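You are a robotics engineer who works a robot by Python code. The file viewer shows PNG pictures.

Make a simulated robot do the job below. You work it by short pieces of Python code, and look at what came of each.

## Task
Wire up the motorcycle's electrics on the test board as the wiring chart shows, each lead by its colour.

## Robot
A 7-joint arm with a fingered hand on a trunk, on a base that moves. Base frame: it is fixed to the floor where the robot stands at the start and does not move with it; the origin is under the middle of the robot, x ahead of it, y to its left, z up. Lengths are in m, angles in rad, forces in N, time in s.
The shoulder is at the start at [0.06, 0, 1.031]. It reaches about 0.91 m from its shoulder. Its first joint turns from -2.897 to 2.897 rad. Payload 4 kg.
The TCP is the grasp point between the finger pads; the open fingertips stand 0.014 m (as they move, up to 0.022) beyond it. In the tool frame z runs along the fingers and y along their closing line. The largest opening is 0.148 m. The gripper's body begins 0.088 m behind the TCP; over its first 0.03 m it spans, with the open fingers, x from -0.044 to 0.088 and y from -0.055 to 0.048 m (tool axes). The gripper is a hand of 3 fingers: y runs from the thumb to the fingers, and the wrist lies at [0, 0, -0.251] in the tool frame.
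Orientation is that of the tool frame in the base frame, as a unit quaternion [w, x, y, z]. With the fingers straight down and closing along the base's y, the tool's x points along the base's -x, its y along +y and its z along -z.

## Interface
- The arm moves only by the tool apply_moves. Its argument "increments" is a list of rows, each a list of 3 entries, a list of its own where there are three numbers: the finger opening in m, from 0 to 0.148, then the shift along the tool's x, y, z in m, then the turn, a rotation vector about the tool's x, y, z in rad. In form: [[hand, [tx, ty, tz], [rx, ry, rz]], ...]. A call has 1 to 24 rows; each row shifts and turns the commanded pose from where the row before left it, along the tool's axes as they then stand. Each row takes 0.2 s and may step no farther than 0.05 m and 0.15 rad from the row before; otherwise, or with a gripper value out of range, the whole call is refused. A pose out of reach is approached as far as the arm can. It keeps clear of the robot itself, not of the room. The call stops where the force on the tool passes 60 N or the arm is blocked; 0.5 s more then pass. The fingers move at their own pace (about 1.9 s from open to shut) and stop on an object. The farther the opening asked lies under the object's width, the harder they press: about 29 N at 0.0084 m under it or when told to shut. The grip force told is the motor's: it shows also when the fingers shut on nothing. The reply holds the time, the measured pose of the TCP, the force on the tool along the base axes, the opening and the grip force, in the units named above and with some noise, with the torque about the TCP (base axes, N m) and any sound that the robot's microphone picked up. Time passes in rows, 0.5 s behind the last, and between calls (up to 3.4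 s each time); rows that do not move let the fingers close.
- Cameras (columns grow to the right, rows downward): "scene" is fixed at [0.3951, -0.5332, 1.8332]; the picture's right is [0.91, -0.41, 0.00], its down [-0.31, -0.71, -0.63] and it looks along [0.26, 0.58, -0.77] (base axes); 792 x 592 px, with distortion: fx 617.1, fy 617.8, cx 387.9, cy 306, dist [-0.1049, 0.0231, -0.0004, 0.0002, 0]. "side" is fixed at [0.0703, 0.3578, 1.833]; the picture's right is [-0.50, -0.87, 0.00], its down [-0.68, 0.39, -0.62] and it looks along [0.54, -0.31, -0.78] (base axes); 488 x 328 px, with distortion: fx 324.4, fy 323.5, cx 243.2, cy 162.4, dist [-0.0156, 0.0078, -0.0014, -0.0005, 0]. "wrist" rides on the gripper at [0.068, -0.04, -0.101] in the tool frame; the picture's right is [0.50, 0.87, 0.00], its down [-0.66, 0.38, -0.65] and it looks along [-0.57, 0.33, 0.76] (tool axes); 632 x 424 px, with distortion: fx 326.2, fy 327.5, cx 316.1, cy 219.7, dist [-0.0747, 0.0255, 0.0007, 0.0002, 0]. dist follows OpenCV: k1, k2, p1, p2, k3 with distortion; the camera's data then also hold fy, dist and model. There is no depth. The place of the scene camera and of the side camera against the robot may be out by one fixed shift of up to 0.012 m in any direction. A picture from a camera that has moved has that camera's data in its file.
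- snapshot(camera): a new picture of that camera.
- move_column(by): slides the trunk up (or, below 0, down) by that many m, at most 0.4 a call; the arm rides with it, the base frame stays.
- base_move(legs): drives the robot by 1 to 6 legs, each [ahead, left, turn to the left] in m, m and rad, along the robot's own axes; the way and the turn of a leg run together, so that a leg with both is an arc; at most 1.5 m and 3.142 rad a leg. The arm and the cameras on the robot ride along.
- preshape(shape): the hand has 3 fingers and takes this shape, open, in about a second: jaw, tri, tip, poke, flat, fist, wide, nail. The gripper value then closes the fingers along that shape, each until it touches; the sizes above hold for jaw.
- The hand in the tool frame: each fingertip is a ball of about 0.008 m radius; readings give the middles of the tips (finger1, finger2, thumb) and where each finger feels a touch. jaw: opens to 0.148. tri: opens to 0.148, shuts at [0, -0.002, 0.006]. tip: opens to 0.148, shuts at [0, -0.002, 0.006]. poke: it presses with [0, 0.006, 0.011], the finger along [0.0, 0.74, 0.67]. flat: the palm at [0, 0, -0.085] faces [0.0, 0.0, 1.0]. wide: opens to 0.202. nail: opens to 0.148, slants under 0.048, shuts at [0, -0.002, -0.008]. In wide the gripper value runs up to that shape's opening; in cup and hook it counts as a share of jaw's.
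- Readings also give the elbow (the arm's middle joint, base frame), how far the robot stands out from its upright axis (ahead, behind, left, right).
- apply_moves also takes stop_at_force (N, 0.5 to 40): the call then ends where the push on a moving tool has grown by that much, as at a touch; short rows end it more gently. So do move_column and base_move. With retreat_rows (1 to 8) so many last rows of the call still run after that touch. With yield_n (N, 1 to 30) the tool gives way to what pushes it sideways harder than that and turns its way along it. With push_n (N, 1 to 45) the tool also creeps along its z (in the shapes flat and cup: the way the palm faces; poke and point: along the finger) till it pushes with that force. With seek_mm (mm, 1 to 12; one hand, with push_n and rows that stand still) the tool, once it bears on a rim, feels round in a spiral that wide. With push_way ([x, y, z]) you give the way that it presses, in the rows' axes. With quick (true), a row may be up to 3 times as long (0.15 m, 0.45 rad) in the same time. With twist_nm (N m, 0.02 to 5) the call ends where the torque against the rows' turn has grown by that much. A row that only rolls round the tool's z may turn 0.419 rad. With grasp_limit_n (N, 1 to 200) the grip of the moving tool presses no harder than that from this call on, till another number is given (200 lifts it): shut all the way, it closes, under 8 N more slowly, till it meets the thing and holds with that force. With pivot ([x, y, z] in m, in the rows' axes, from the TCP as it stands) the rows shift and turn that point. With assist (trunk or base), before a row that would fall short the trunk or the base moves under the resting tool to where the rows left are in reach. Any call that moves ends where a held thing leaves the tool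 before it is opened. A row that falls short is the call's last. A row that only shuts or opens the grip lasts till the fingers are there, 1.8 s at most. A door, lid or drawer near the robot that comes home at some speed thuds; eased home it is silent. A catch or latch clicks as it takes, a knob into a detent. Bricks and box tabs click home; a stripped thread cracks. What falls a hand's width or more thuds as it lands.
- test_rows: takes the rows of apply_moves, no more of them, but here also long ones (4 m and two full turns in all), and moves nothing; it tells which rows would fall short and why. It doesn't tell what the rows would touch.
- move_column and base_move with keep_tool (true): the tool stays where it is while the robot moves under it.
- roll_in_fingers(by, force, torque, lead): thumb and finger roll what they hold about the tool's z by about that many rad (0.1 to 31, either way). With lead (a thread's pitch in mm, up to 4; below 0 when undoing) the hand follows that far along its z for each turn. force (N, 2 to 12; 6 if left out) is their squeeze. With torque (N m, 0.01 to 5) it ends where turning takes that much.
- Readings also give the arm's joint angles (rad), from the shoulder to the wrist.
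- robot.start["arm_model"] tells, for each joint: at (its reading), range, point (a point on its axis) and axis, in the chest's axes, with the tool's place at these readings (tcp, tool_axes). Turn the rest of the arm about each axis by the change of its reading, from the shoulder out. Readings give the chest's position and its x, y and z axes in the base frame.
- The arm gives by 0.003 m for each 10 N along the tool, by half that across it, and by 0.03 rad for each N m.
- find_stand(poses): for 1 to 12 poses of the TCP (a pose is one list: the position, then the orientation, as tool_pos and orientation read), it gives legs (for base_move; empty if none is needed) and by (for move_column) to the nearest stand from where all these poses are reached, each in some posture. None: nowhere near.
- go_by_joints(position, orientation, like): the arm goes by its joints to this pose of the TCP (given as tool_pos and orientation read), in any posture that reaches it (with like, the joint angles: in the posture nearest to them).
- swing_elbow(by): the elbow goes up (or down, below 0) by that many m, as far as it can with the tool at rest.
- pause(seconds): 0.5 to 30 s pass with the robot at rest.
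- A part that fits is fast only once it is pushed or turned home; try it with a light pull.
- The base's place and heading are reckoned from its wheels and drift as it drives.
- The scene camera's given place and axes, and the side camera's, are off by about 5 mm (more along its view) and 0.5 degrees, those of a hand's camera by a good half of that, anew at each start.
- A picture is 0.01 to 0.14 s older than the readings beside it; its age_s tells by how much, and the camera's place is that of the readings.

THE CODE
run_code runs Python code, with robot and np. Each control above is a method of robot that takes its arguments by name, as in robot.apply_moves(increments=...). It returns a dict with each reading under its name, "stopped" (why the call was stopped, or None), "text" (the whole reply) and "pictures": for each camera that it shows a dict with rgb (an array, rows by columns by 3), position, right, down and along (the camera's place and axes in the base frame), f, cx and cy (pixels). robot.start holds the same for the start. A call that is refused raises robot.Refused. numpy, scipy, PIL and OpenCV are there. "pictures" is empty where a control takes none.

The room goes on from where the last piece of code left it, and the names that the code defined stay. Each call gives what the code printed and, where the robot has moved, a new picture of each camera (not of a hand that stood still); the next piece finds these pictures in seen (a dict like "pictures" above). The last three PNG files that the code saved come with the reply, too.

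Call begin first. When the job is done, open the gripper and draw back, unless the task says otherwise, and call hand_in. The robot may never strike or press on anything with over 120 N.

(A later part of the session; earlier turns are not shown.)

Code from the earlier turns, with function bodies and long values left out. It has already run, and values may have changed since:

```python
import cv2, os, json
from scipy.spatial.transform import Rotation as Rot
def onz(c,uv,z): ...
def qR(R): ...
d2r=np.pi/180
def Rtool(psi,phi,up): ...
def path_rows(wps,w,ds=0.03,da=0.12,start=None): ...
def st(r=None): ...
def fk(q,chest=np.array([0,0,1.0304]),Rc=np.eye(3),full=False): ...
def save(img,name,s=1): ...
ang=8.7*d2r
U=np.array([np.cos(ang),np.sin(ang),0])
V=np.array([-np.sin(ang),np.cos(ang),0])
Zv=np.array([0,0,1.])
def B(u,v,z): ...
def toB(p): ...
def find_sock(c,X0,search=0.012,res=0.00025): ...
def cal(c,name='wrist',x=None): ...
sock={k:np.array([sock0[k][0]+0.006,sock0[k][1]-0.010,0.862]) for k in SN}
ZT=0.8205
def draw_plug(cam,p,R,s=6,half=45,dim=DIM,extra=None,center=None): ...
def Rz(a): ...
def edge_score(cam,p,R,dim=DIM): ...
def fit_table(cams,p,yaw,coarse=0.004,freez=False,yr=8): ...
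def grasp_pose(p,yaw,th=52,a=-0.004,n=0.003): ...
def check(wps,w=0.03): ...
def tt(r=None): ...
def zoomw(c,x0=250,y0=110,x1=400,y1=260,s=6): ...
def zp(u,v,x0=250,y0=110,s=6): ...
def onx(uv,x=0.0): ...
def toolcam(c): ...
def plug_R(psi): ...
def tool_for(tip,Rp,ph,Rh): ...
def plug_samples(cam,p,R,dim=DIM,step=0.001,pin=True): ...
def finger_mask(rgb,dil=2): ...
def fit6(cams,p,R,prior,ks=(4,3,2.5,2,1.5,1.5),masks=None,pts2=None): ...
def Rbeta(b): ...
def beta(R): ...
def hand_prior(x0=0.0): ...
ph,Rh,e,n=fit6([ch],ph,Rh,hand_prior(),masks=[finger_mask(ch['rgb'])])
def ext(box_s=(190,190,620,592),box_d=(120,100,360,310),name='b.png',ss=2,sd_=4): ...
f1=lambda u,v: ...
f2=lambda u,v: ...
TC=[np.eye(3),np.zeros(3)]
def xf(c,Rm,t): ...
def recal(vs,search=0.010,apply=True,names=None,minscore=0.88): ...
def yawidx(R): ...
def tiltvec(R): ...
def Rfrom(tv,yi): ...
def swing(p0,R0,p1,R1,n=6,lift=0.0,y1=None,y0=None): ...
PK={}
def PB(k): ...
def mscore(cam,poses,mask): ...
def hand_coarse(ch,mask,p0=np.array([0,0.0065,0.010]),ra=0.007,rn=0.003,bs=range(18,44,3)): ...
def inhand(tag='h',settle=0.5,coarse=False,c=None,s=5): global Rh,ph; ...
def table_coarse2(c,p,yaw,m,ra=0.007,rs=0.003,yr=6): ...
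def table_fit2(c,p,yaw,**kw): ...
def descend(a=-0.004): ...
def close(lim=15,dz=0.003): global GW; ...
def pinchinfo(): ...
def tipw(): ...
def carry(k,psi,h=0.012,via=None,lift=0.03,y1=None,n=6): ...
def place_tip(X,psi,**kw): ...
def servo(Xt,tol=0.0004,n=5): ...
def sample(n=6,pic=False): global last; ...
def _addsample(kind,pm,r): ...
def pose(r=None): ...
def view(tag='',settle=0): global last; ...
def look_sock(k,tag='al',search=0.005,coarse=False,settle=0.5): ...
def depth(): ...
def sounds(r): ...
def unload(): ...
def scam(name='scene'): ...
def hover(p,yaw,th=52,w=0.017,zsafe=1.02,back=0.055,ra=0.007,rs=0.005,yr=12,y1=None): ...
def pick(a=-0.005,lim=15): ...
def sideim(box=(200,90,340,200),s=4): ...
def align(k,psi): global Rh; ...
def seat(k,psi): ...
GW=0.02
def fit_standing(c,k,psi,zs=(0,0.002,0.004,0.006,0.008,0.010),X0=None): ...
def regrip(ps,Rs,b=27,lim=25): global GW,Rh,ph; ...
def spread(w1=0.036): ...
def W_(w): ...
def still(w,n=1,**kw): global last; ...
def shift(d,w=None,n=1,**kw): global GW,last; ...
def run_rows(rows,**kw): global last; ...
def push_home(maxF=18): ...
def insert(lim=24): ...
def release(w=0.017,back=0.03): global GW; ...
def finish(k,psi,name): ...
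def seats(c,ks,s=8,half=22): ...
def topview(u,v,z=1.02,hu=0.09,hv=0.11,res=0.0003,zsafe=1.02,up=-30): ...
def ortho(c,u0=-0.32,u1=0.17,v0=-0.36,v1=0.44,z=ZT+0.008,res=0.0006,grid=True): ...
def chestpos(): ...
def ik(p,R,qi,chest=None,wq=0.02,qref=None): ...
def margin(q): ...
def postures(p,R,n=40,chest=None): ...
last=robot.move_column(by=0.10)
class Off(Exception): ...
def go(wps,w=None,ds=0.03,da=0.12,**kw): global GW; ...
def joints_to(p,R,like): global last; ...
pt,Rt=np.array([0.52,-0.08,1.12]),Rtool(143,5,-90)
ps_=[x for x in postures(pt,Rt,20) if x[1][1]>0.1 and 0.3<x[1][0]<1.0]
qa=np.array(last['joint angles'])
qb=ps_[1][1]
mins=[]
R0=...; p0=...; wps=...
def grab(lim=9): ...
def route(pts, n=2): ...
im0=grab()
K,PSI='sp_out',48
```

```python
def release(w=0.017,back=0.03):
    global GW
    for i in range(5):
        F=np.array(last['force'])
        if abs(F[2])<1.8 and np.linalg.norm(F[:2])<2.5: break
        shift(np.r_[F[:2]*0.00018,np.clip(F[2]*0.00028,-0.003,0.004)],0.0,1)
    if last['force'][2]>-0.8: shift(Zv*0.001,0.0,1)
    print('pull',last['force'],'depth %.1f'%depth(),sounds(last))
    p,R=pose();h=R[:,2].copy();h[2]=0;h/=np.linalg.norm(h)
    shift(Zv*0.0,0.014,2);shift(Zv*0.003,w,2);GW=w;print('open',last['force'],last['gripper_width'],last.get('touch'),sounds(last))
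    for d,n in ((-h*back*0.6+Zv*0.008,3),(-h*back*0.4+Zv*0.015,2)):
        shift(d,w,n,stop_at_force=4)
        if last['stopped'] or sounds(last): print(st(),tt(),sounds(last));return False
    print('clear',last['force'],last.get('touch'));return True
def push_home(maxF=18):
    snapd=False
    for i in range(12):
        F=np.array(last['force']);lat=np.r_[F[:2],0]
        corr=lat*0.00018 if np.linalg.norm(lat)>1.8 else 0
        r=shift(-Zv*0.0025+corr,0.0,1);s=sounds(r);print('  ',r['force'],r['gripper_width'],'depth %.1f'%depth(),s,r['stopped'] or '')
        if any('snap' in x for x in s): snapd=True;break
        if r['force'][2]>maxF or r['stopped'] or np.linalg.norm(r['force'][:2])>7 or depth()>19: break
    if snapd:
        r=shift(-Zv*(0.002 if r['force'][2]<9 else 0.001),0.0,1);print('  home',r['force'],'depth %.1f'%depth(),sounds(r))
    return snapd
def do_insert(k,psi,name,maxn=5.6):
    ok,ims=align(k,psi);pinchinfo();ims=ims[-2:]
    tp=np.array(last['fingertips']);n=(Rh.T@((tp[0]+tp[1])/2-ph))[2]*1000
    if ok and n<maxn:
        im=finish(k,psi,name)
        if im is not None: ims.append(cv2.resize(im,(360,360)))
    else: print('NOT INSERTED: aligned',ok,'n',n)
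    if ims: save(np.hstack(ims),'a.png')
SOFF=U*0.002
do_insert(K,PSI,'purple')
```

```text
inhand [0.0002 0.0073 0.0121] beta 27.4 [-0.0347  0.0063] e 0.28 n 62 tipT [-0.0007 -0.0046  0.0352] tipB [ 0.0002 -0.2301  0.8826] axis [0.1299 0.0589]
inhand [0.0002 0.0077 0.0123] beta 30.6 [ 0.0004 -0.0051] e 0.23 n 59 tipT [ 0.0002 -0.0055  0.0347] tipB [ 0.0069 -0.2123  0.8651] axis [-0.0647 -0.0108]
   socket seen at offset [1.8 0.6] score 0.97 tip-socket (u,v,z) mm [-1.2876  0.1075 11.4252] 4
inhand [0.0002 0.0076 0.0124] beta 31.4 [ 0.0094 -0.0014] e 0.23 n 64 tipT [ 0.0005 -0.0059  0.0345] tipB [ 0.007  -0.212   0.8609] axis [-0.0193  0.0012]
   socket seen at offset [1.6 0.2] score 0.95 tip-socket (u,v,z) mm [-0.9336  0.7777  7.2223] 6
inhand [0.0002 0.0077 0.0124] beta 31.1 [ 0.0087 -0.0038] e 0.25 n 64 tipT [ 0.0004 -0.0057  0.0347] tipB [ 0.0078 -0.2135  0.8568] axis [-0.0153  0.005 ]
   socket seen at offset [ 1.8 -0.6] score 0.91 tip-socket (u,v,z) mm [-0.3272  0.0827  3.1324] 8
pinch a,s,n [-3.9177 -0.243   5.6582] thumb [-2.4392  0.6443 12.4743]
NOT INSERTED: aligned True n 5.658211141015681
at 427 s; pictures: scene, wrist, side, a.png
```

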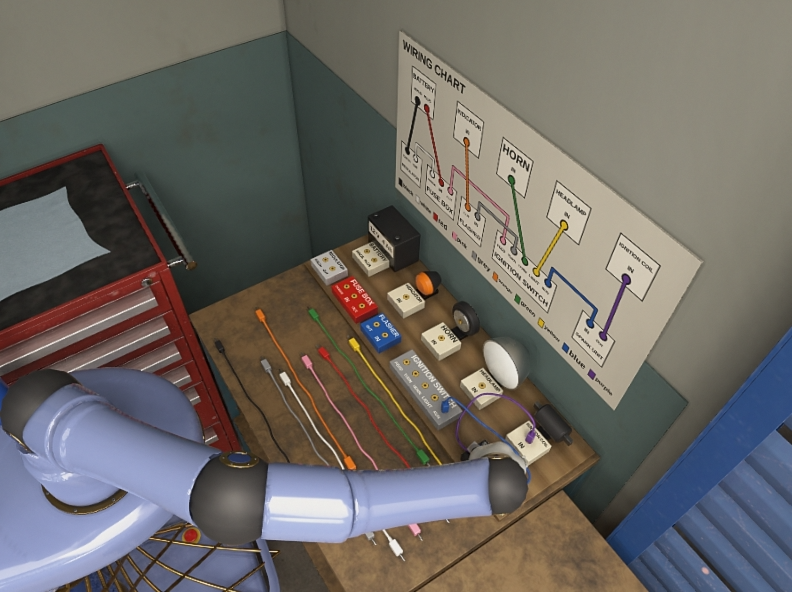

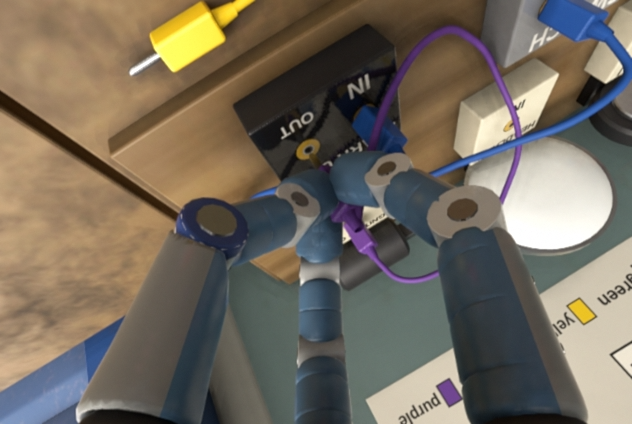

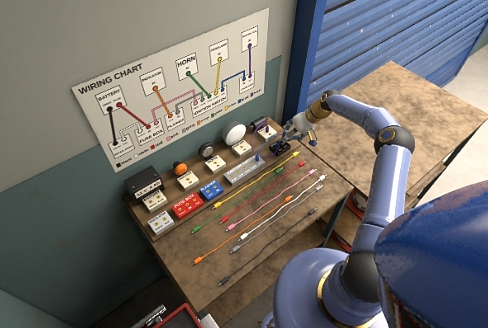

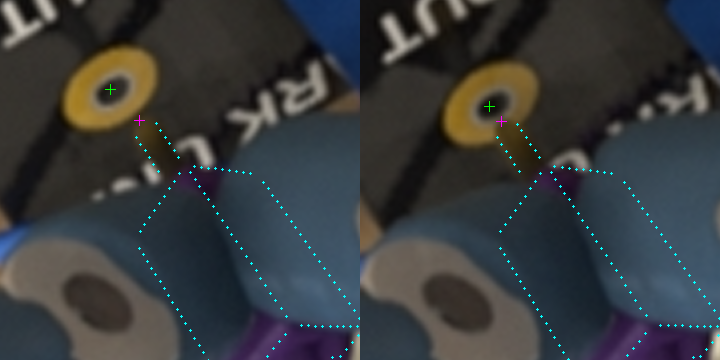

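```python
def pinch_n():
    tp=np.array(last['fingertips']);return (Rh.T@((tp[0]+tp[1])/2-ph))[2]*1000
def regrip_here(lim=24):
    global ph,GW
    p,R=pose();tgt=np.array([0,0.0055,0.0052])-0.0018*Rh[:,2]+0.0052*Rh[:,0]
    d=ph-tgt;d[0]=0;F=np.array(last['force'])
    still(0.016,3);GW=0.016
    shift(R@d+Zv*np.clip(F[2],0,8)*0.0003,0.016,2);print('regrip open',last['force'],last.get('touch'))
    GW=0.0;still(0.0,3,grasp_limit_n=lim);ph=tgt;print('regrip closed',last['force'],last['gripper_width'],tt())
def insert(lim=24):
    d0=depth();n=pinch_n()
    r=shift(-Zv*(0.005-d0/1000),0.0,7,stop_at_force=4);print('enter',r['force'],'depth %.1f'%depth(),r['stopped'] and 'stop')
    if depth()<1.8: print('ON THE RIM?');return False
    if n<4.9:
        r=shift(-Zv*0.002,0.0,2,grasp_limit_n=lim);print('  ',r['force'],r['gripper_width'],'depth %.1f'%depth())
    else:
        for i in range(4):
            r=shift(-Zv*0.0022,0.0,1,grasp_limit_n=15);print('  ',r['force'],r['gripper_width'],'depth %.1f'%depth())
            if depth()>8 or r['force'][2]>5.5: break
        regrip_here(lim)
    return push_home()
im=finish(K,PSI,'purple')
if im is not None: save(im,'a.png')
```

```text
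enter [-0.6, -0.3, 0.4] depth -0.7 stop
ON THE RIM?
at 429 s; pictures: scene, wrist, side
```

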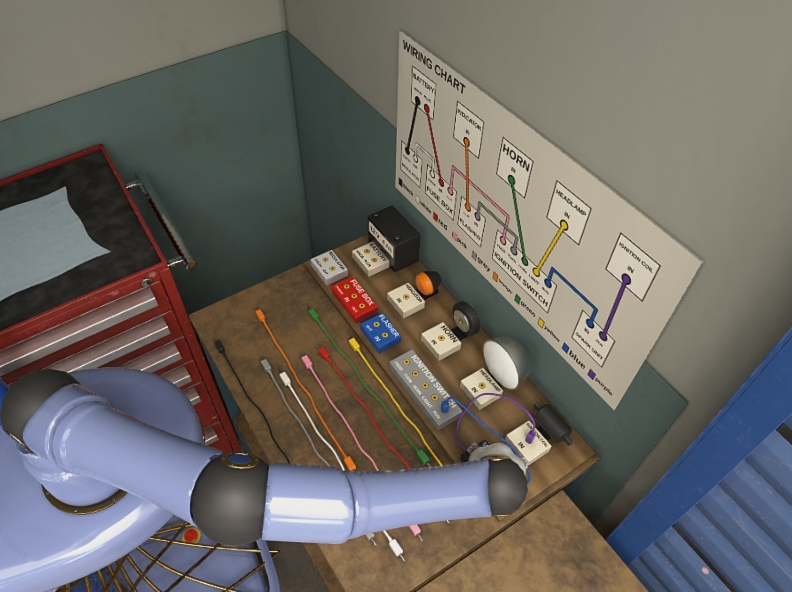

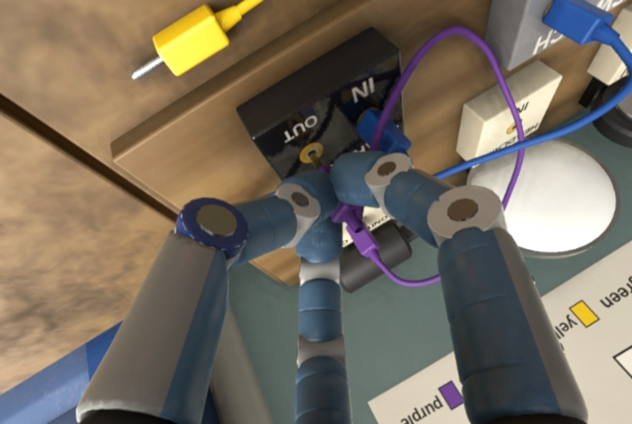

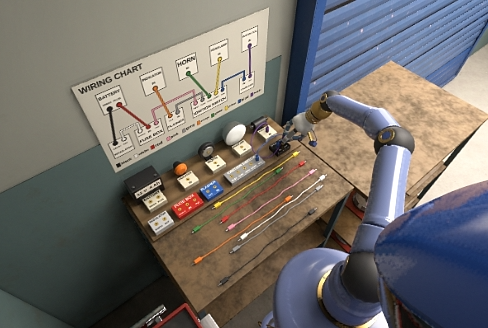

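```python
def rim_look(k):
    c,im=inhand(settle=0);cc=cal(c);p,R=c['tool'];tip=p+R@(ph+Rh[:,0]*0.026)
    uv,s,X,_=find_sock(cc,np.r_[tip[:2],tip[2]],0.005,res=0.0002)
    print('rim: hole - tip (u,v) mm',(toB(X)-toB(tip))[:2]*1000,'score %.2f'%s,'tip z %.4f'%tip[2])
    return X,tip,draw_plug(toolcam(c),ph,Rh,12,22,center=ph+Rh[:,0]*0.022,extra=np.array([R.T@(X-p)]))
X,tip,im=rim_look(K);save(im,'a.png')
```

```text
inhand [-0.0001  0.0081  0.0132] beta 32.2 [ 0.0291 -0.0155] e 0.27 n 69 tipT [ 0.0006 -0.0058  0.0352] tipB [ 0.0076 -0.213   0.8539] axis [-0.0439  0.0081]
rim: hole - tip (u,v) mm [0.4 0.2] score 0.91 tip z 0.8539
at 429 s; pictures: a.png
```

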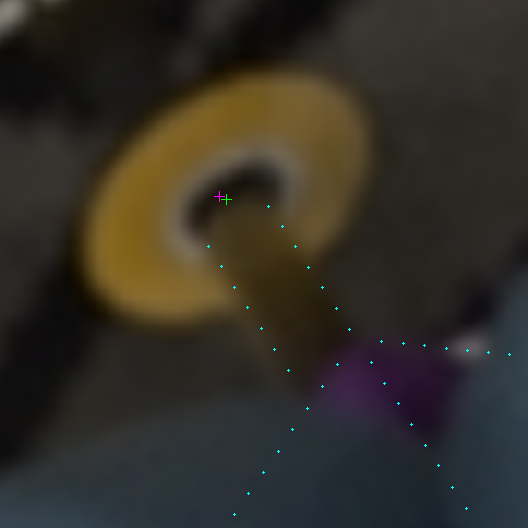

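```python
print(tt())
shift(U*0.0,0.0,1)
for i in range(5):
    F=np.array(last['force'])
    r=shift(-Zv*0.0012,0.0,1);print(r['force'],r['moment'],'depth %.1f'%depth(),r.get('touch'))
    if r['force'][2]>4.5: break
X,tip,im=rim_look(K);save(im,'a.png')
```

```text
tips [[0.0103, 0.0043, 0.0061], [-0.0114, 0.0045, 0.0059], [-0.0001, -0.0012, 0.0037]] touch [[0.0062, 0.0055, 0.0064], [-0.005, 0.0051, 0.0063], [0.0007, 0.0026, 0.0063]]
[-1.2, -0.6, 3.0] [0.05, -0.02, -0.01] depth 0.2 [[0.0052, 0.0046, 0.0061], [-0.006, 0.0058, 0.005], [0.0001, 0.0029, 0.0074]]
[-1.4, -0.3, 0.8] [0.04, 0.04, 0.03] depth 2.1 [[0.0067, 0.0046, 0.0062], [-0.0058, 0.0041, 0.0058], [-0.0002, 0.0033, 0.0069]]
[-1.2, -0.6, 1.9] [0.01, 0.07, -0.03] depth 2.4 [[0.0063, 0.0049, 0.0061], [-0.006, 0.005, 0.0059], [0.0, 0.0032, 0.0062]]
[-1.2, -0.2, 4.1] [-0.02, 0.03, 0.0] depth 3.4 [[0.0061, 0.0049, 0.0065], [-0.0058, 0.0054, 0.006], [0.0005, 0.0036, 0.007]]
[-0.7, -0.2, 4.0] [0.02, 0.02, 0.0] depth 3.7 [[0.0061, 0.0051, 0.0064], [-0.0055, 0.0036, 0.0059], [0.0006, 0.0028, 0.0073]]
inhand [-0.0002  0.008   0.013 ] beta 27.8 [-0.0012 -0.0046] e 0.20 n 59 tipT [-0.0002 -0.0041  0.036 ] tipB [ 0.0103 -0.2114  0.8502] axis [0.0385 0.0318]
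rim: hole - tip (u,v) mm [ 3.  -0.2] score 0.86 tip z 0.8502
at 432 s; pictures: scene, wrist, side, a.png
```

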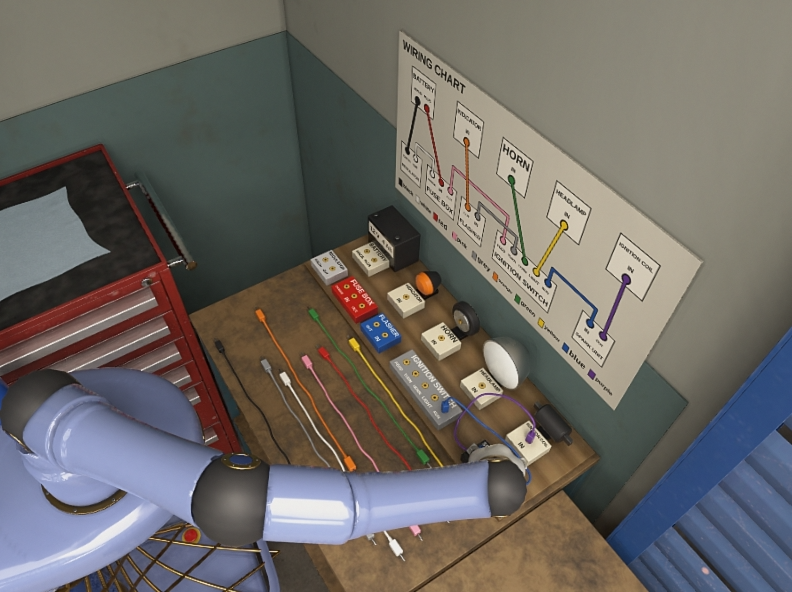

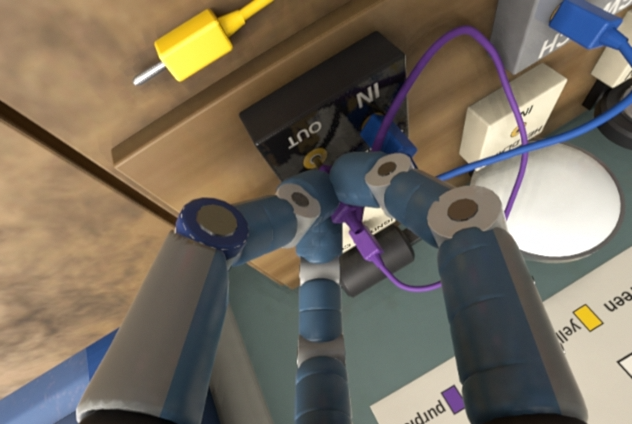

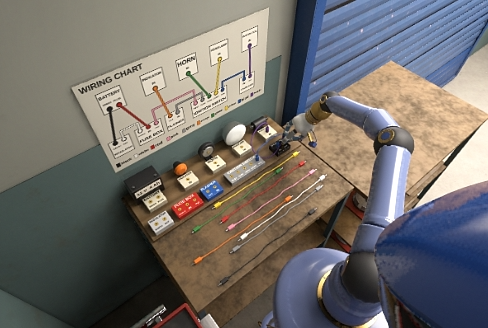

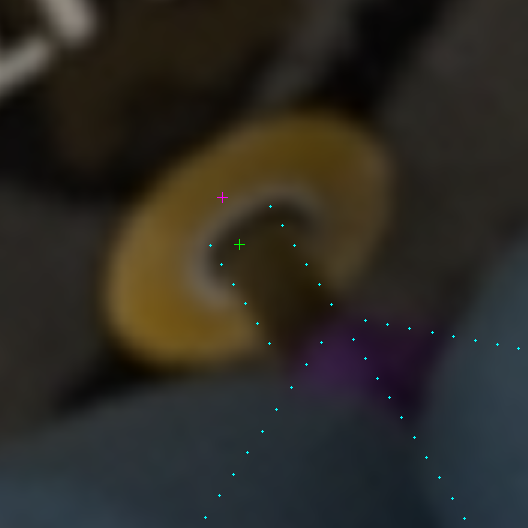

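```python
def insert(lim=24):
    n=pinch_n()
    if depth()<1.8:
        r=shift(-Zv*(0.004-depth()/1000),0.0,6,stop_at_force=4);print('enter',r['force'],'depth %.1f'%depth(),r['stopped'] and 'stop')
        for i in range(4):
            if depth()>2.5 or last['force'][2]>4.2: break
            r=shift(-Zv*0.0012+np.r_[last['force'][:2],0]*0.00015,0.0,1);print('  lip',r['force'],'depth %.1f'%depth())
    if depth()<2.2: print('ON THE RIM?');return False
    if n<4.9:
        r=shift(-Zv*0.002,0.0,2,grasp_limit_n=lim);print('  ',r['force'],r['gripper_width'],'depth %.1f'%depth())
    else:
        for i in range(4):
            r=shift(-Zv*0.0022,0.0,1,grasp_limit_n=15);print('  ',r['force'],r['gripper_width'],'depth %.1f'%depth())
            if depth()>8 or r['force'][2]>6.5: break
        regrip_here(lim)
    return push_home()
im=finish(K,PSI,'purple')
if im is not None: save(im,'a.png')
```

```text
[-2.0, 0.3, 3.4] 0.0019 depth 5.5
   [-2.0, 0.2, 6.4] 0.0022 depth 7.9
   [-2.1, 0.2, 7.4] 0.0023 depth 9.3
regrip open [-1.1, -0.3, 0.1] [[0.0081, 0.0067, 0.0058], None, None]
regrip closed [-1.9, -2.2, 0.3] 0.0052 tips [[0.0127, 0.0045, 0.0051], [-0.0096, 0.0047, 0.0046], [-0.0003, -0.0048, 0.0044]] touch [[0.0086, 0.0049, 0.0051], [-0.0046, 0.0044, 0.0054], [0.0, -0.002, 0.0067]]
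   [-1.9, -0.8, 2.1] 0.0053 depth 10.3 [] 
   [-1.5, -1.6, 7.3] 0.0054 depth 11.6 [] 
   [-1.7, -2.2, 7.7] 0.0052 depth 12.8 [] 
   [-2.0, -1.3, 10.2] 0.0052 depth 15.3 [] 
   [-1.6, -1.4, 7.7] 0.0052 depth 18.5 ['heard: snap'] 
  home [0.6, -1.3, 9.6] depth 19.1 []
pull [-0.6, 0.7, -0.3] depth 17.3 []
open [1.1, 2.5, 9.5] 0.0166 [[0.0068, 0.0092, 0.0063], None, [0.0006, -0.0178, 0.0148]] []
clear [-0.5, 0.9, -0.8] None
seated plug offset [ 1.3878 -0.0228 12.0656] e 0.41 n 113
at 451 s; pictures: scene, wrist, side, a.png
```

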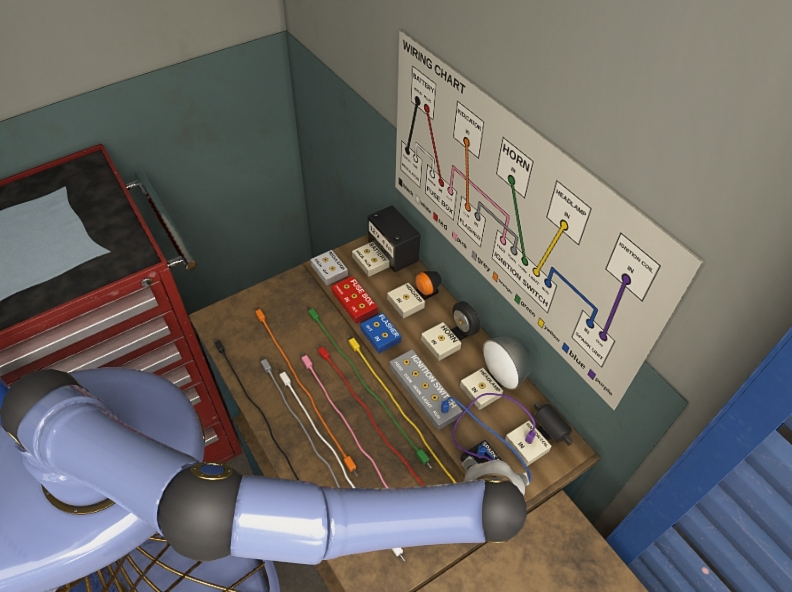

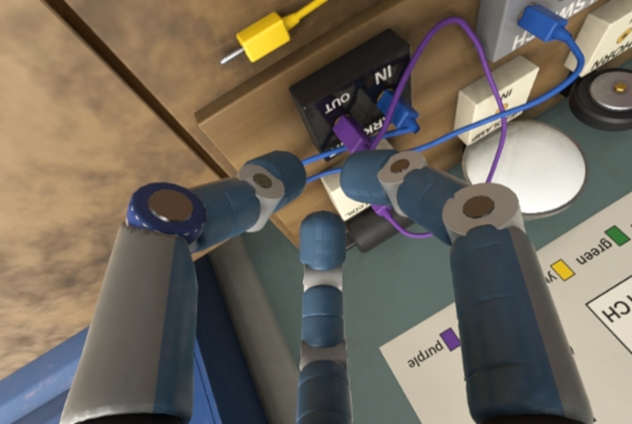

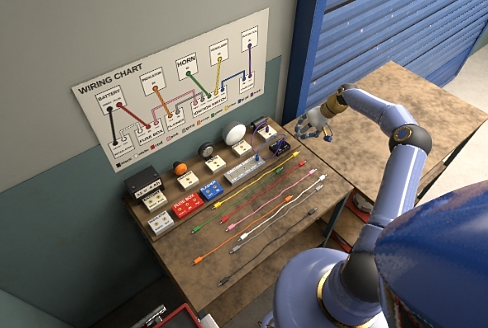

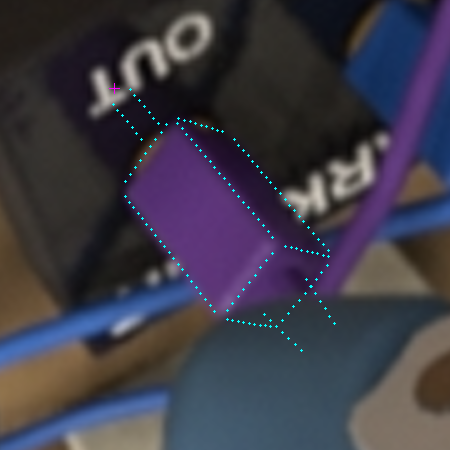

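```python
def release(w=0.017,back=0.03):
    global GW
    for i in range(5):
        F=np.array(last['force'])
        if abs(F[2])<1.8 and np.linalg.norm(F[:2])<2.5: break
        shift(np.r_[F[:2]*0.00018,np.clip(F[2]*0.00028,-0.003,0.004)],0.0,1)
    if last['force'][2]>-0.8: shift(Zv*0.001,0.0,1)
    print('pull',last['force'],'depth %.1f'%depth(),sounds(last))
    p,R=pose();h=R[:,2].copy();h[2]=0;h/=np.linalg.norm(h)
    up=0.003+np.clip(depth()-13.5,0,4)/1000
    shift(Zv*0.0,0.013,1);shift(Zv*up,0.015,2);GW=w;print('open',last['force'],last['gripper_width'],last.get('touch'),sounds(last))
    for d,n in ((-h*back*0.6+Zv*0.008,3),(-h*back*0.4+Zv*0.015,2)):
        shift(d,w,n,stop_at_force=4)
        if last['stopped'] or sounds(last): print(st(),tt(),sounds(last));return False
    print('clear',last['force'],last.get('touch'));return True
def regrip_here(lim=24):
    global ph,GW
    p,R=pose();tgt=np.array([0,0.0055,0.0052])-0.0018*Rh[:,2]+0.0068*Rh[:,0]
    d=ph-tgt;d[0]=0;F=np.array(last['force'])
    still(0.016,3);GW=0.016
    shift(R@d+Zv*np.clip(F[2],0,8)*0.0003,0.016,2);print('regrip open',last['force'],last.get('touch'))
    GW=0.0;still(0.0,3,grasp_limit_n=lim);ph=tgt;print('regrip closed',last['force'],last['gripper_width'],tt())
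def transit(p1,R1,w,zsafe=1.02,n=4,y1=None):
    p0,R0=pose();wps=[]
    if p0[2]<zsafe-0.01: p0=np.r_[p0[:2],zsafe];wps.append((p0,R0))
    wps+=swing(p0,R0,np.r_[p1[:2],max(p1[2],zsafe-0.02)],R1,n,y1=y1)
    if p1[2]<zsafe-0.02: wps.append((np.array(p1),R1))
    t=check(wps,w)
    if not t.startswith('every'): print(t);raise Off('not in reach')
    go(wps,w,0.04,0.13)
Rv=Rtool(8.7,0,90);py=PB('yellowL')
transit(py+Zv*0.075,Rv,0.03)
c=cal(view('pre',0.8));print(st())
p1,y1,e,n=table_fit2(c,py,ang+np.pi/2,ra=0.005,rs=0.004,yr=6);print(toB(p1),y1/d2r,e,n)
save(draw_plug(c,p1,Rz(y1),5,45),'a.png')
```

```text
pos [0.6316, 0.1336, 0.9029] F [-0.11, 0.04, -0.18] w 0.0293 ff 0.0 q [ 0.08  0.81  0.5   1.59 -0.47  0.87  0.46] col 1.1293 stop None
[-0.0475  0.1546  0.8265] 98.3610116427801 0.24681563194670797 147
at 455 s; pictures: scene, wrist, side, a.png
```

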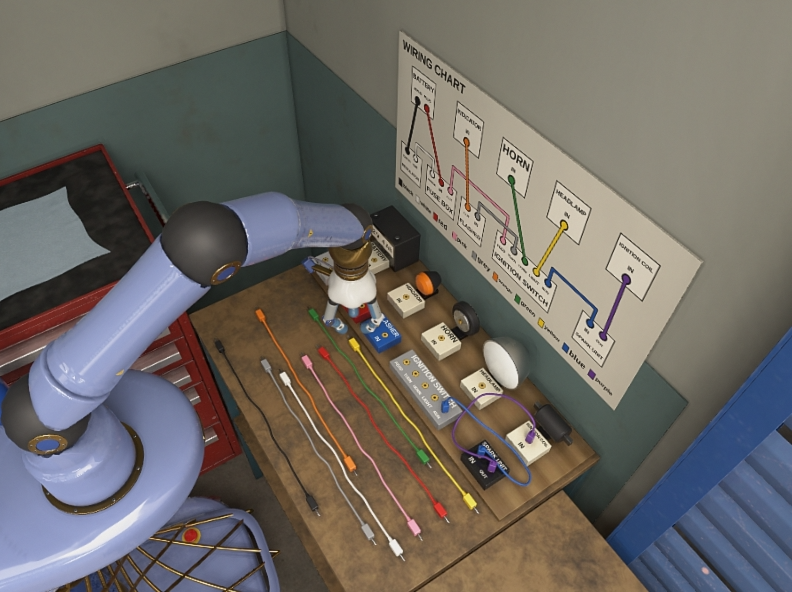

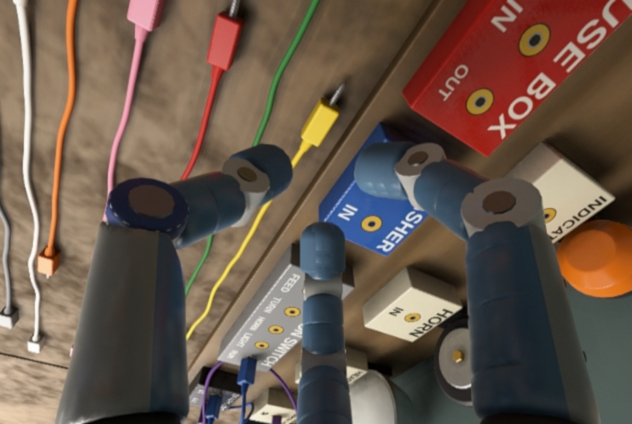

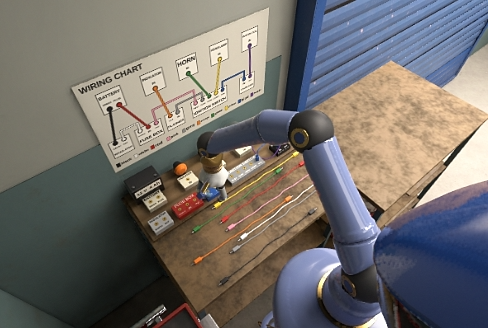

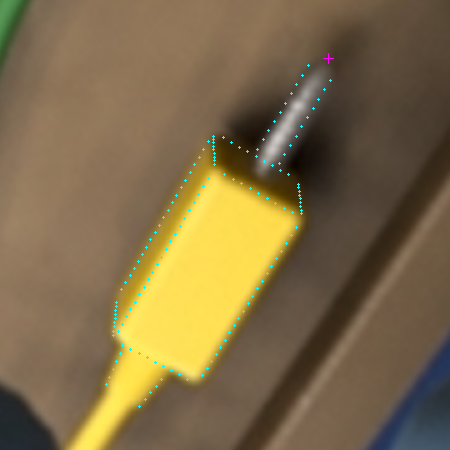

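```python
still(0.0,6,grasp_limit_n=20);GW=0.0;print(st(),tt())
t0=p1+U*0.001-V*0.001
go([(np.r_[t0[:2],0.857],Rv)],0.0,ds=0.015)
shift(-Zv*0.014,0.0,8,stop_at_force=2.5);print(st(),tt())
p,R=pose()
if 0.844<p[2]<0.8505:
    shift(-Zv*0.0008,0.0,1);print(last['force'],tt())
    shift(-U*0.022-V*0.025,0.0,6);print(last['force'],tt())
    shift(-U*0.024-V*0.018,0.0,6);print(last['force'],tt())
    shift(U*0.020,0.0,5);print(last['force'],tt())
    shift(Zv*0.06,0.0,4)
    still(0.05,4);GW=0.05
    c=cal(view('x',0.5));save(ortho(c,-0.13,-0.01,0.04,0.2,res=0.00025),'a.png')
```

```text
pos [0.6316, 0.1336, 0.9029] F [-0.14, 0.04, 0.07] w 0.0000 ff 19.2 q [ 0.08  0.81  0.5   1.59 -0.47  0.87  0.46] col 1.1293 stop None tips [[0.0062, 0.0039, 0.0052], [-0.0053, 0.0054, 0.0061], [0.0, -0.0043, 0.0064]] touch None
pos [0.6329, 0.132, 0.8465] F [0.8, -0.3, 0.7] w 0.0000 ff 19.8 q [ 0.04  0.91  0.44  1.6  -0.52  0.76  0.48] col 1.1293 stop stopped in row 8: the force on the tool changed by as much as was asked; the commanded pose now lies on the row's line, as far along as the tool got tips [[0.0062, 0.0039, 0.0052], [-0.0053, 0.0054, 0.0061], [0.0, -0.0043, 0.0064]] touch None
[-0.5, 0.0, 1.4] tips [[0.0062, 0.0039, 0.0052], [-0.0053, 0.0054, 0.0061], [0.0, -0.0043, 0.0064]] touch None
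[-0.1, -0.6, 0.2] tips [[0.0062, 0.0039, 0.0052], [-0.0053, 0.0054, 0.0061], [0.0, -0.0043, 0.0064]] touch None
[-0.2, 0.2, 0.3] tips [[0.0062, 0.0039, 0.0052], [-0.0053, 0.0054, 0.0061], [0.0, -0.0043, 0.0064]] touch None
[0.7, 0.2, -0.6] tips [[0.0062, 0.0039, 0.0052], [-0.0053, 0.0054, 0.0061], [0.0, -0.0043, 0.0064]] touch None
at 469 s; pictures: scene, wrist, side, a.png
```

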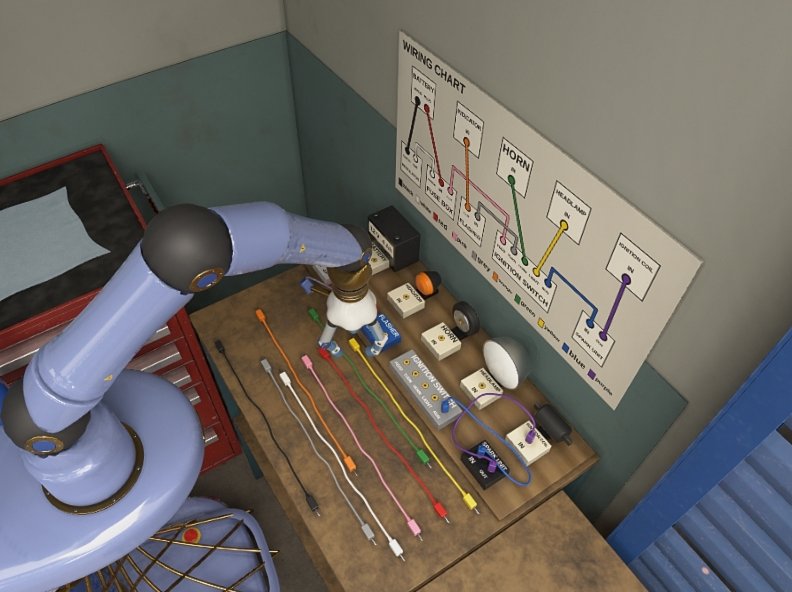

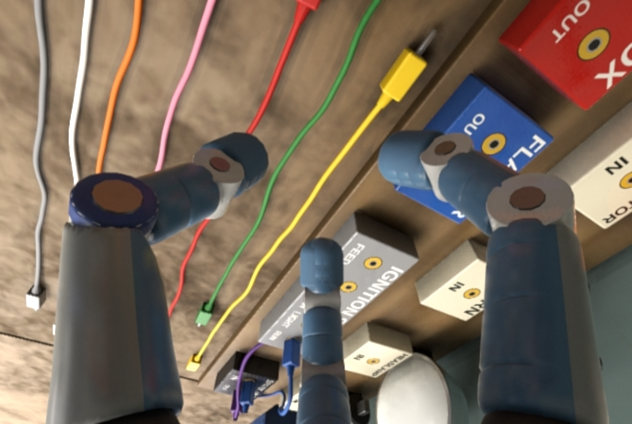

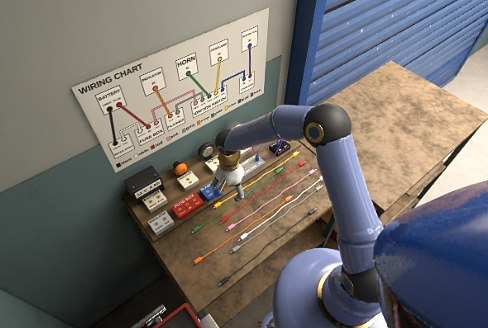

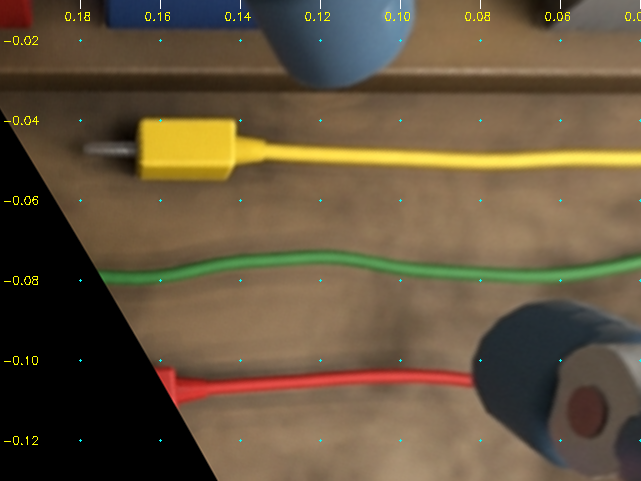

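```python
still(0.0,6,grasp_limit_n=20);GW=0.0
t0=B(-0.0470,0.1535,0)+U*0.001
go([(np.r_[t0[:2],0.857],Rv)],0.0,ds=0.015)
shift(-Zv*0.014,0.0,8,stop_at_force=2.5);print(st(),tt())
still(0.0,4,push_n=4);print(st(),tt())
shift(-U*0.012-V*0.006,0.0,6,push_n=4);print(st(),tt())
c=cal(view('x'));save(zoomw(c,230,100,420,260,4),'a.png')
```

```text
pos [0.6311, 0.1325, 0.8468] F [0.5, -0.2, 1.2] w 0.0002 ff 19.2 q [ 0.03  0.9   0.44  1.6  -0.51  0.76  0.49] col 1.1291 stop stopped in row 8: the force on the tool changed by as much as was asked; the commanded pose now lies on the row's line, as far along as the tool got tips [[0.0039, 0.0049, 0.0056], [-0.006, 0.0032, 0.0061], [0.0006, -0.0047, 0.0061]] touch None
pos [0.6312, 0.1325, 0.8468] F [-0.06, -0.26, 2.64] w 0.0002 ff 20.1 q [ 0.03  0.91  0.44  1.6  -0.51  0.76  0.49] col 1.1291 stop None tips [[0.0039, 0.0049, 0.0056], [-0.006, 0.0032, 0.0061], [0.0006, -0.0047, 0.0061]] touch None
pos [0.6214, 0.1284, 0.8465] F [0.6, 0.3, 3.6] w 0.0002 ff 19.3 q [ 0.05  0.88  0.44  1.66 -0.52  0.73  0.5 ] col 1.1291 stop None tips [[0.0039, 0.0049, 0.0056], [-0.006, 0.0032, 0.0061], [0.0006, -0.0047, 0.0061]] touch None
at 478 s; pictures: scene, wrist, side, a.png
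```

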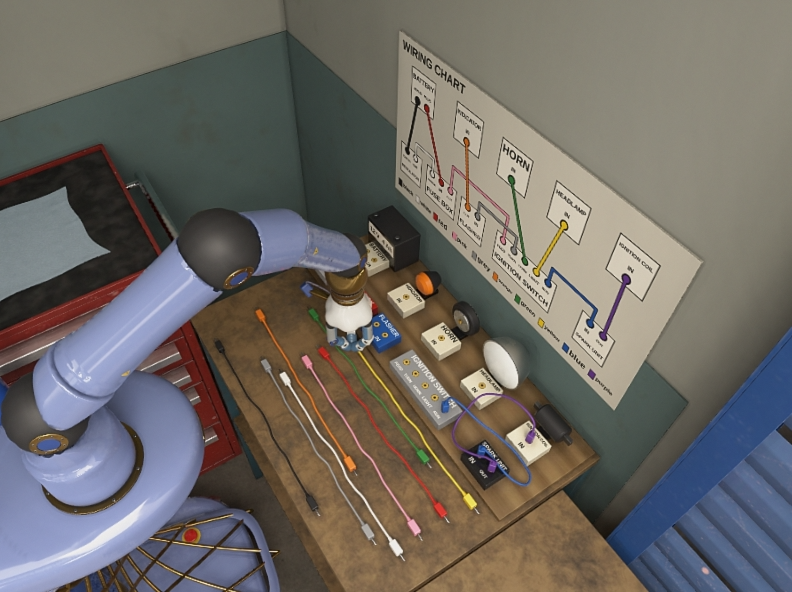

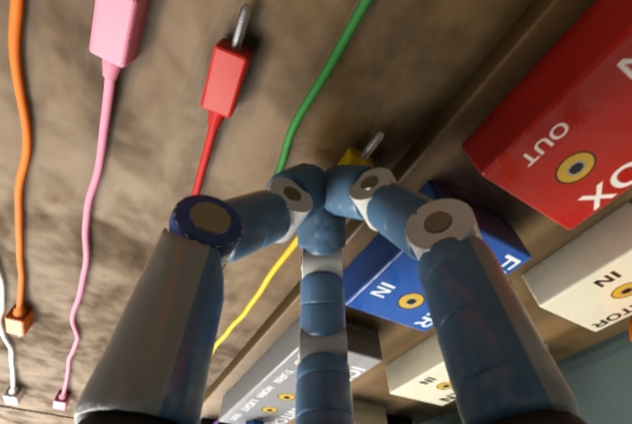

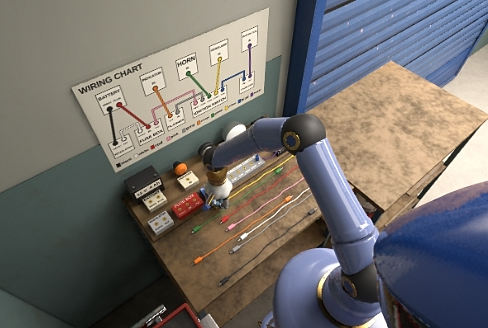

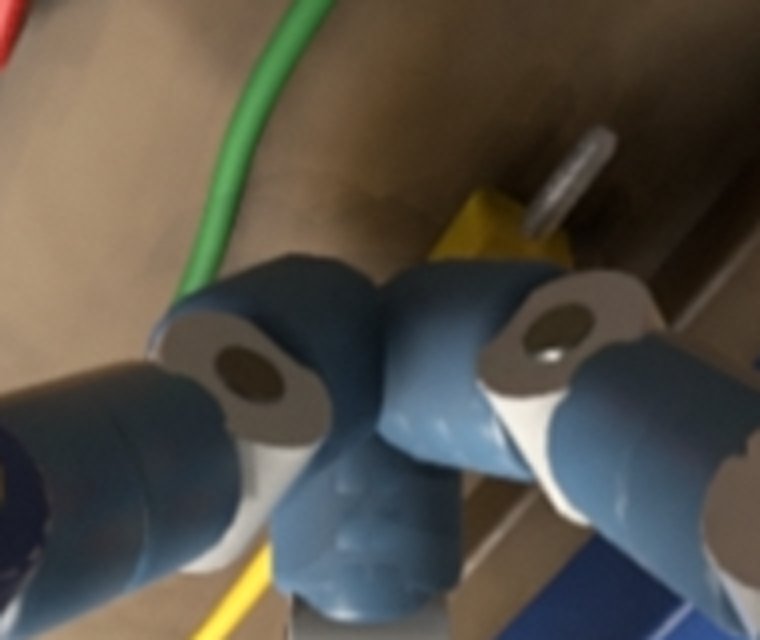

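```python
print(toB(onz(c,[zp(603,138,230,100,4),zp(535,228,230,100,4)],ZT+0.006)),toB(pose()[0]))
```

```text
[[-0.0467  0.1781  0.8265]
 [-0.0468  0.1662  0.8265]] [-0.0578  0.1491  0.847 ]
at 478 s; pictures: none, as the robot has not moved
```

```python
shift(Zv*0.015,0.0,3)
still(0.016,3);still(0.011,4);GW=0.011;print(tt())
tp=np.array(last['fingertips']);yl=(tp[0,1]+tp[1,1])/2
t0=B(-0.0440-yl,0.120,0)
go([(np.r_[t0[:2],0.856],Rv)],0.011,ds=0.015)
c=cal(view('x',0.5));p,R=pose();print('tips',toB(p+tp@R.T))
shift(-Zv*0.024,0.011,14,stop_at_force=2.0);print(st(),tt())
p,R=pose();print('tips',toB(p+np.array(last['fingertips'])@R.T))
```

```text
tips [[0.0109, 0.0067, 0.0063], [-0.0112, 0.0069, 0.0044], [0.0002, -0.0132, 0.0065]] touch None
tips [[-0.0442  0.1307  0.8494]
 [-0.044   0.1086  0.8514]
 [-0.0641  0.12    0.8493]]
pos [0.632, 0.0993, 0.839] F [0.3, -0.7, 1.9] w 0.0106 ff 0.1 q [ 0.09  0.9   0.43  1.63 -0.52  0.72  0.43] col 1.1291 stop stopped in row 12: the force on the tool changed by as much as was asked; the commanded pose now lies on the row's line, as far along as the tool got tips [[0.0109, 0.0067, 0.0063], [-0.0116, 0.0075, 0.0057], [-0.0007, -0.014, 0.006]] touch [[0.0207, 0.0087, 0.0071], None, None]
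tips [[-0.044   0.1318  0.8333]
 [-0.0431  0.1093  0.8339]
 [-0.0646  0.1202  0.8336]]
at 486 s; pictures: scene, wrist, side
```

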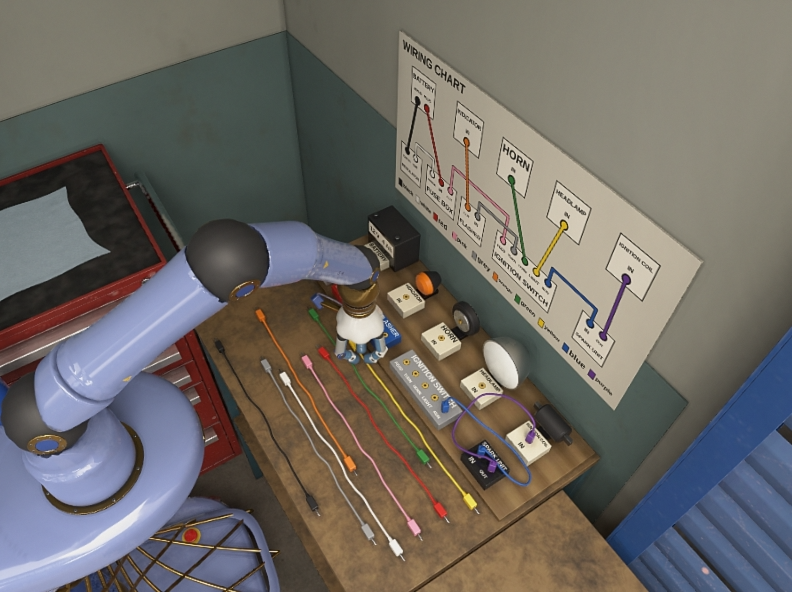

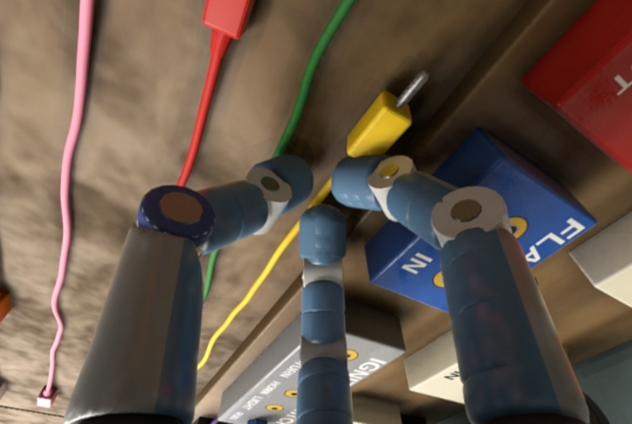

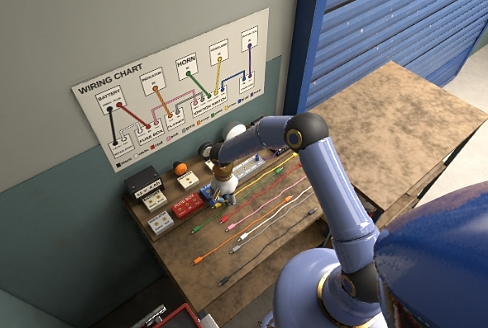

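```python
shift(-V*0.004,0.011,2)
shift(-Zv*0.007,0.011,6,stop_at_force=2.0);print(st(),tt())
p,R=pose();print('tips',toB(p+np.array(last['fingertips'])@R.T))
if p[2]<0.8375:
    shift(-U*0.012,0.011,4);print(last['force'],tt())
    shift(-U*0.014,0.018,5);print(last['force'],tt())
    c=cal(view('x'));p,R=pose();print('tips',toB(p+np.array(last['fingertips'])@R.T))
```

```text
pos [0.6324, 0.0953, 0.8382] F [-1.2, 1.5, 1.8] w 0.0105 ff 0.1 q [ 0.1   0.9   0.43  1.63 -0.51  0.72  0.42] col 1.1291 stop stopped in row 3: the force on the tool changed by as much as was asked; the commanded pose now lies on the row's line, as far along as the tool got tips [[0.0122, 0.0072, 0.0066], [-0.0116, 0.0075, 0.0057], [-0.0007, -0.014, 0.006]] touch [[0.0218, 0.009, 0.0062], None, None]
tips [[-0.044   0.1291  0.8322]
 [-0.0436  0.1053  0.8332]
 [-0.0652  0.1161  0.8329]]
at 488 s; pictures: scene, wrist, side
```

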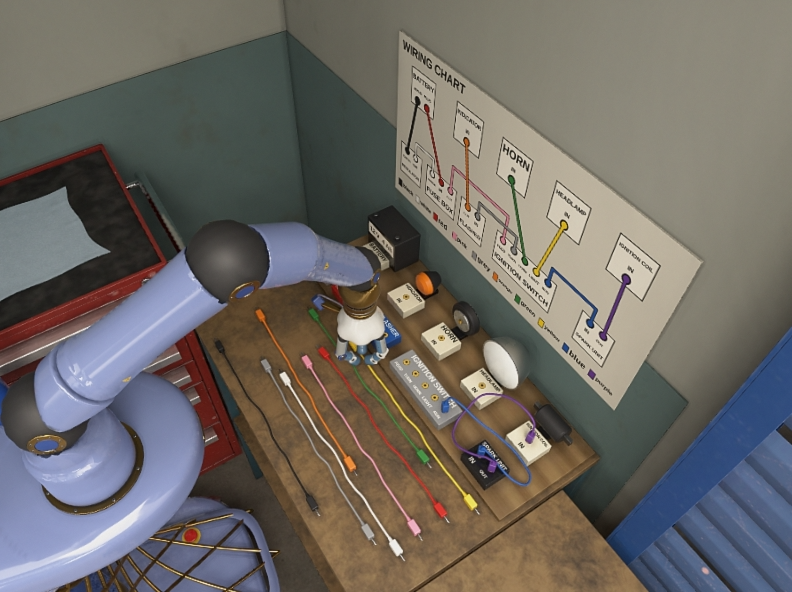

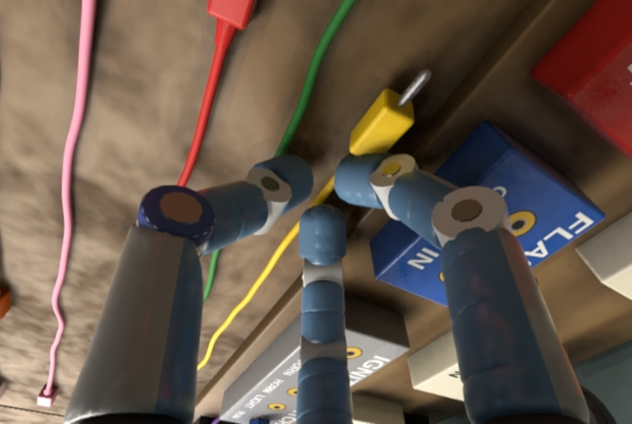

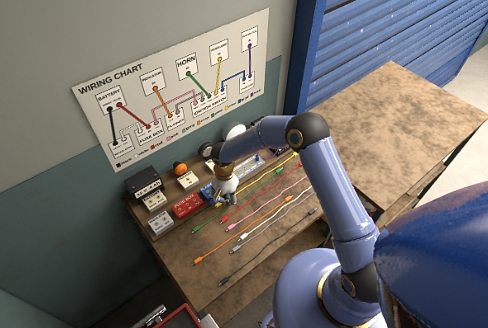

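```python
shift(Zv*0.010,0.011,2);shift(-V*0.010+U*0.0005,0.011,2)
shift(-Zv*0.016,0.011,10,stop_at_force=2.0);print(st(),tt())
p,R=pose();print('tips',toB(p+np.array(last['fingertips'])@R.T))
if p[2]<0.8372:
    shift(-U*0.012,0.011,4);print(last['force'],tt())
    shift(-U*0.014,0.018,5);print(last['force'],tt())
    c=cal(view('x'));p,R=pose();print('tips',toB(p+np.array(last['fingertips'])@R.T))
```

```text
pos [0.6349, 0.0856, 0.8392] F [0.4, -0.2, 1.4] w 0.0106 ff 0.0 q [ 0.12  0.9   0.42  1.63 -0.51  0.72  0.4 ] col 1.1291 stop stopped in row 9: the force on the tool changed by as much as was asked; the commanded pose now lies on the row's line, as far along as the tool got tips [[0.0128, 0.0064, 0.0061], [-0.0116, 0.0075, 0.0057], [-0.0007, -0.014, 0.006]] touch None
tips [[-0.0443  0.1184  0.8323]
 [-0.0431  0.094   0.8328]
 [-0.0647  0.1048  0.8325]]
at 492 s; pictures: scene, wrist, side
```

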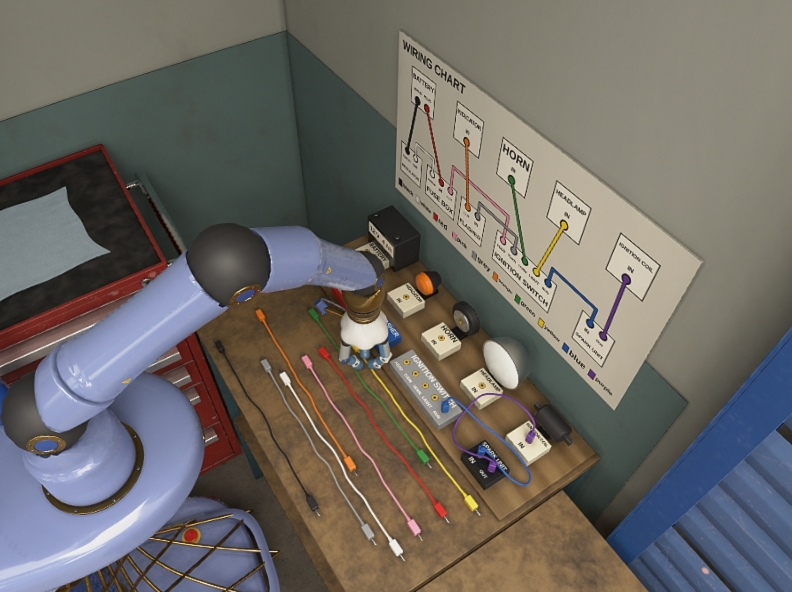

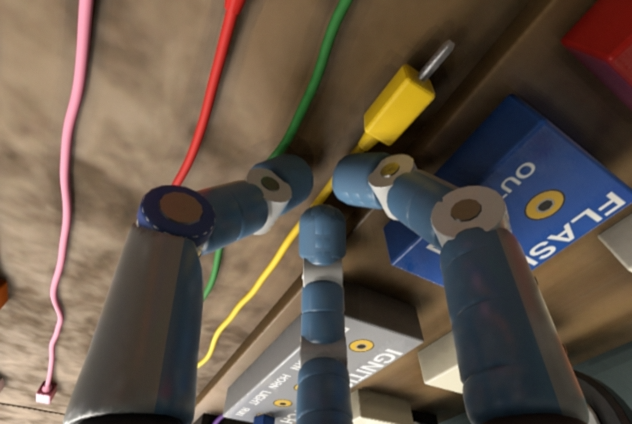

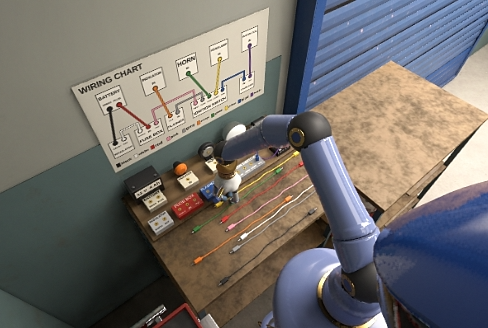

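```python
for i in range(4):
    shift(-Zv*0.0012-U*0.0007,0.011,1);p,R=pose();print(last['force'],toB(p),tt())
    if last['force'][2]>5: break
c=cal(view('x'));save(zoomw(c,230,100,440,280,4),'a.png')
```

```text
[0.9, 1.1, 1.9] [-0.0509  0.1055  0.8381] tips [[0.0121, 0.0068, 0.0063], [-0.0116, 0.0075, 0.0057], [-0.0007, -0.014, 0.006]] touch None
[1.0, 1.2, 4.5] [-0.0522  0.1061  0.8374] tips [[0.0121, 0.0068, 0.0063], [-0.0116, 0.0075, 0.0057], [-0.0007, -0.014, 0.006]] touch None
[2.2, 1.6, 7.7] [-0.0523  0.1058  0.8367] tips [[0.0121, 0.0068, 0.0063], [-0.0116, 0.0075, 0.0057], [-0.0007, -0.014, 0.006]] touch None
at 494 s; pictures: scene, wrist, side, a.png
```

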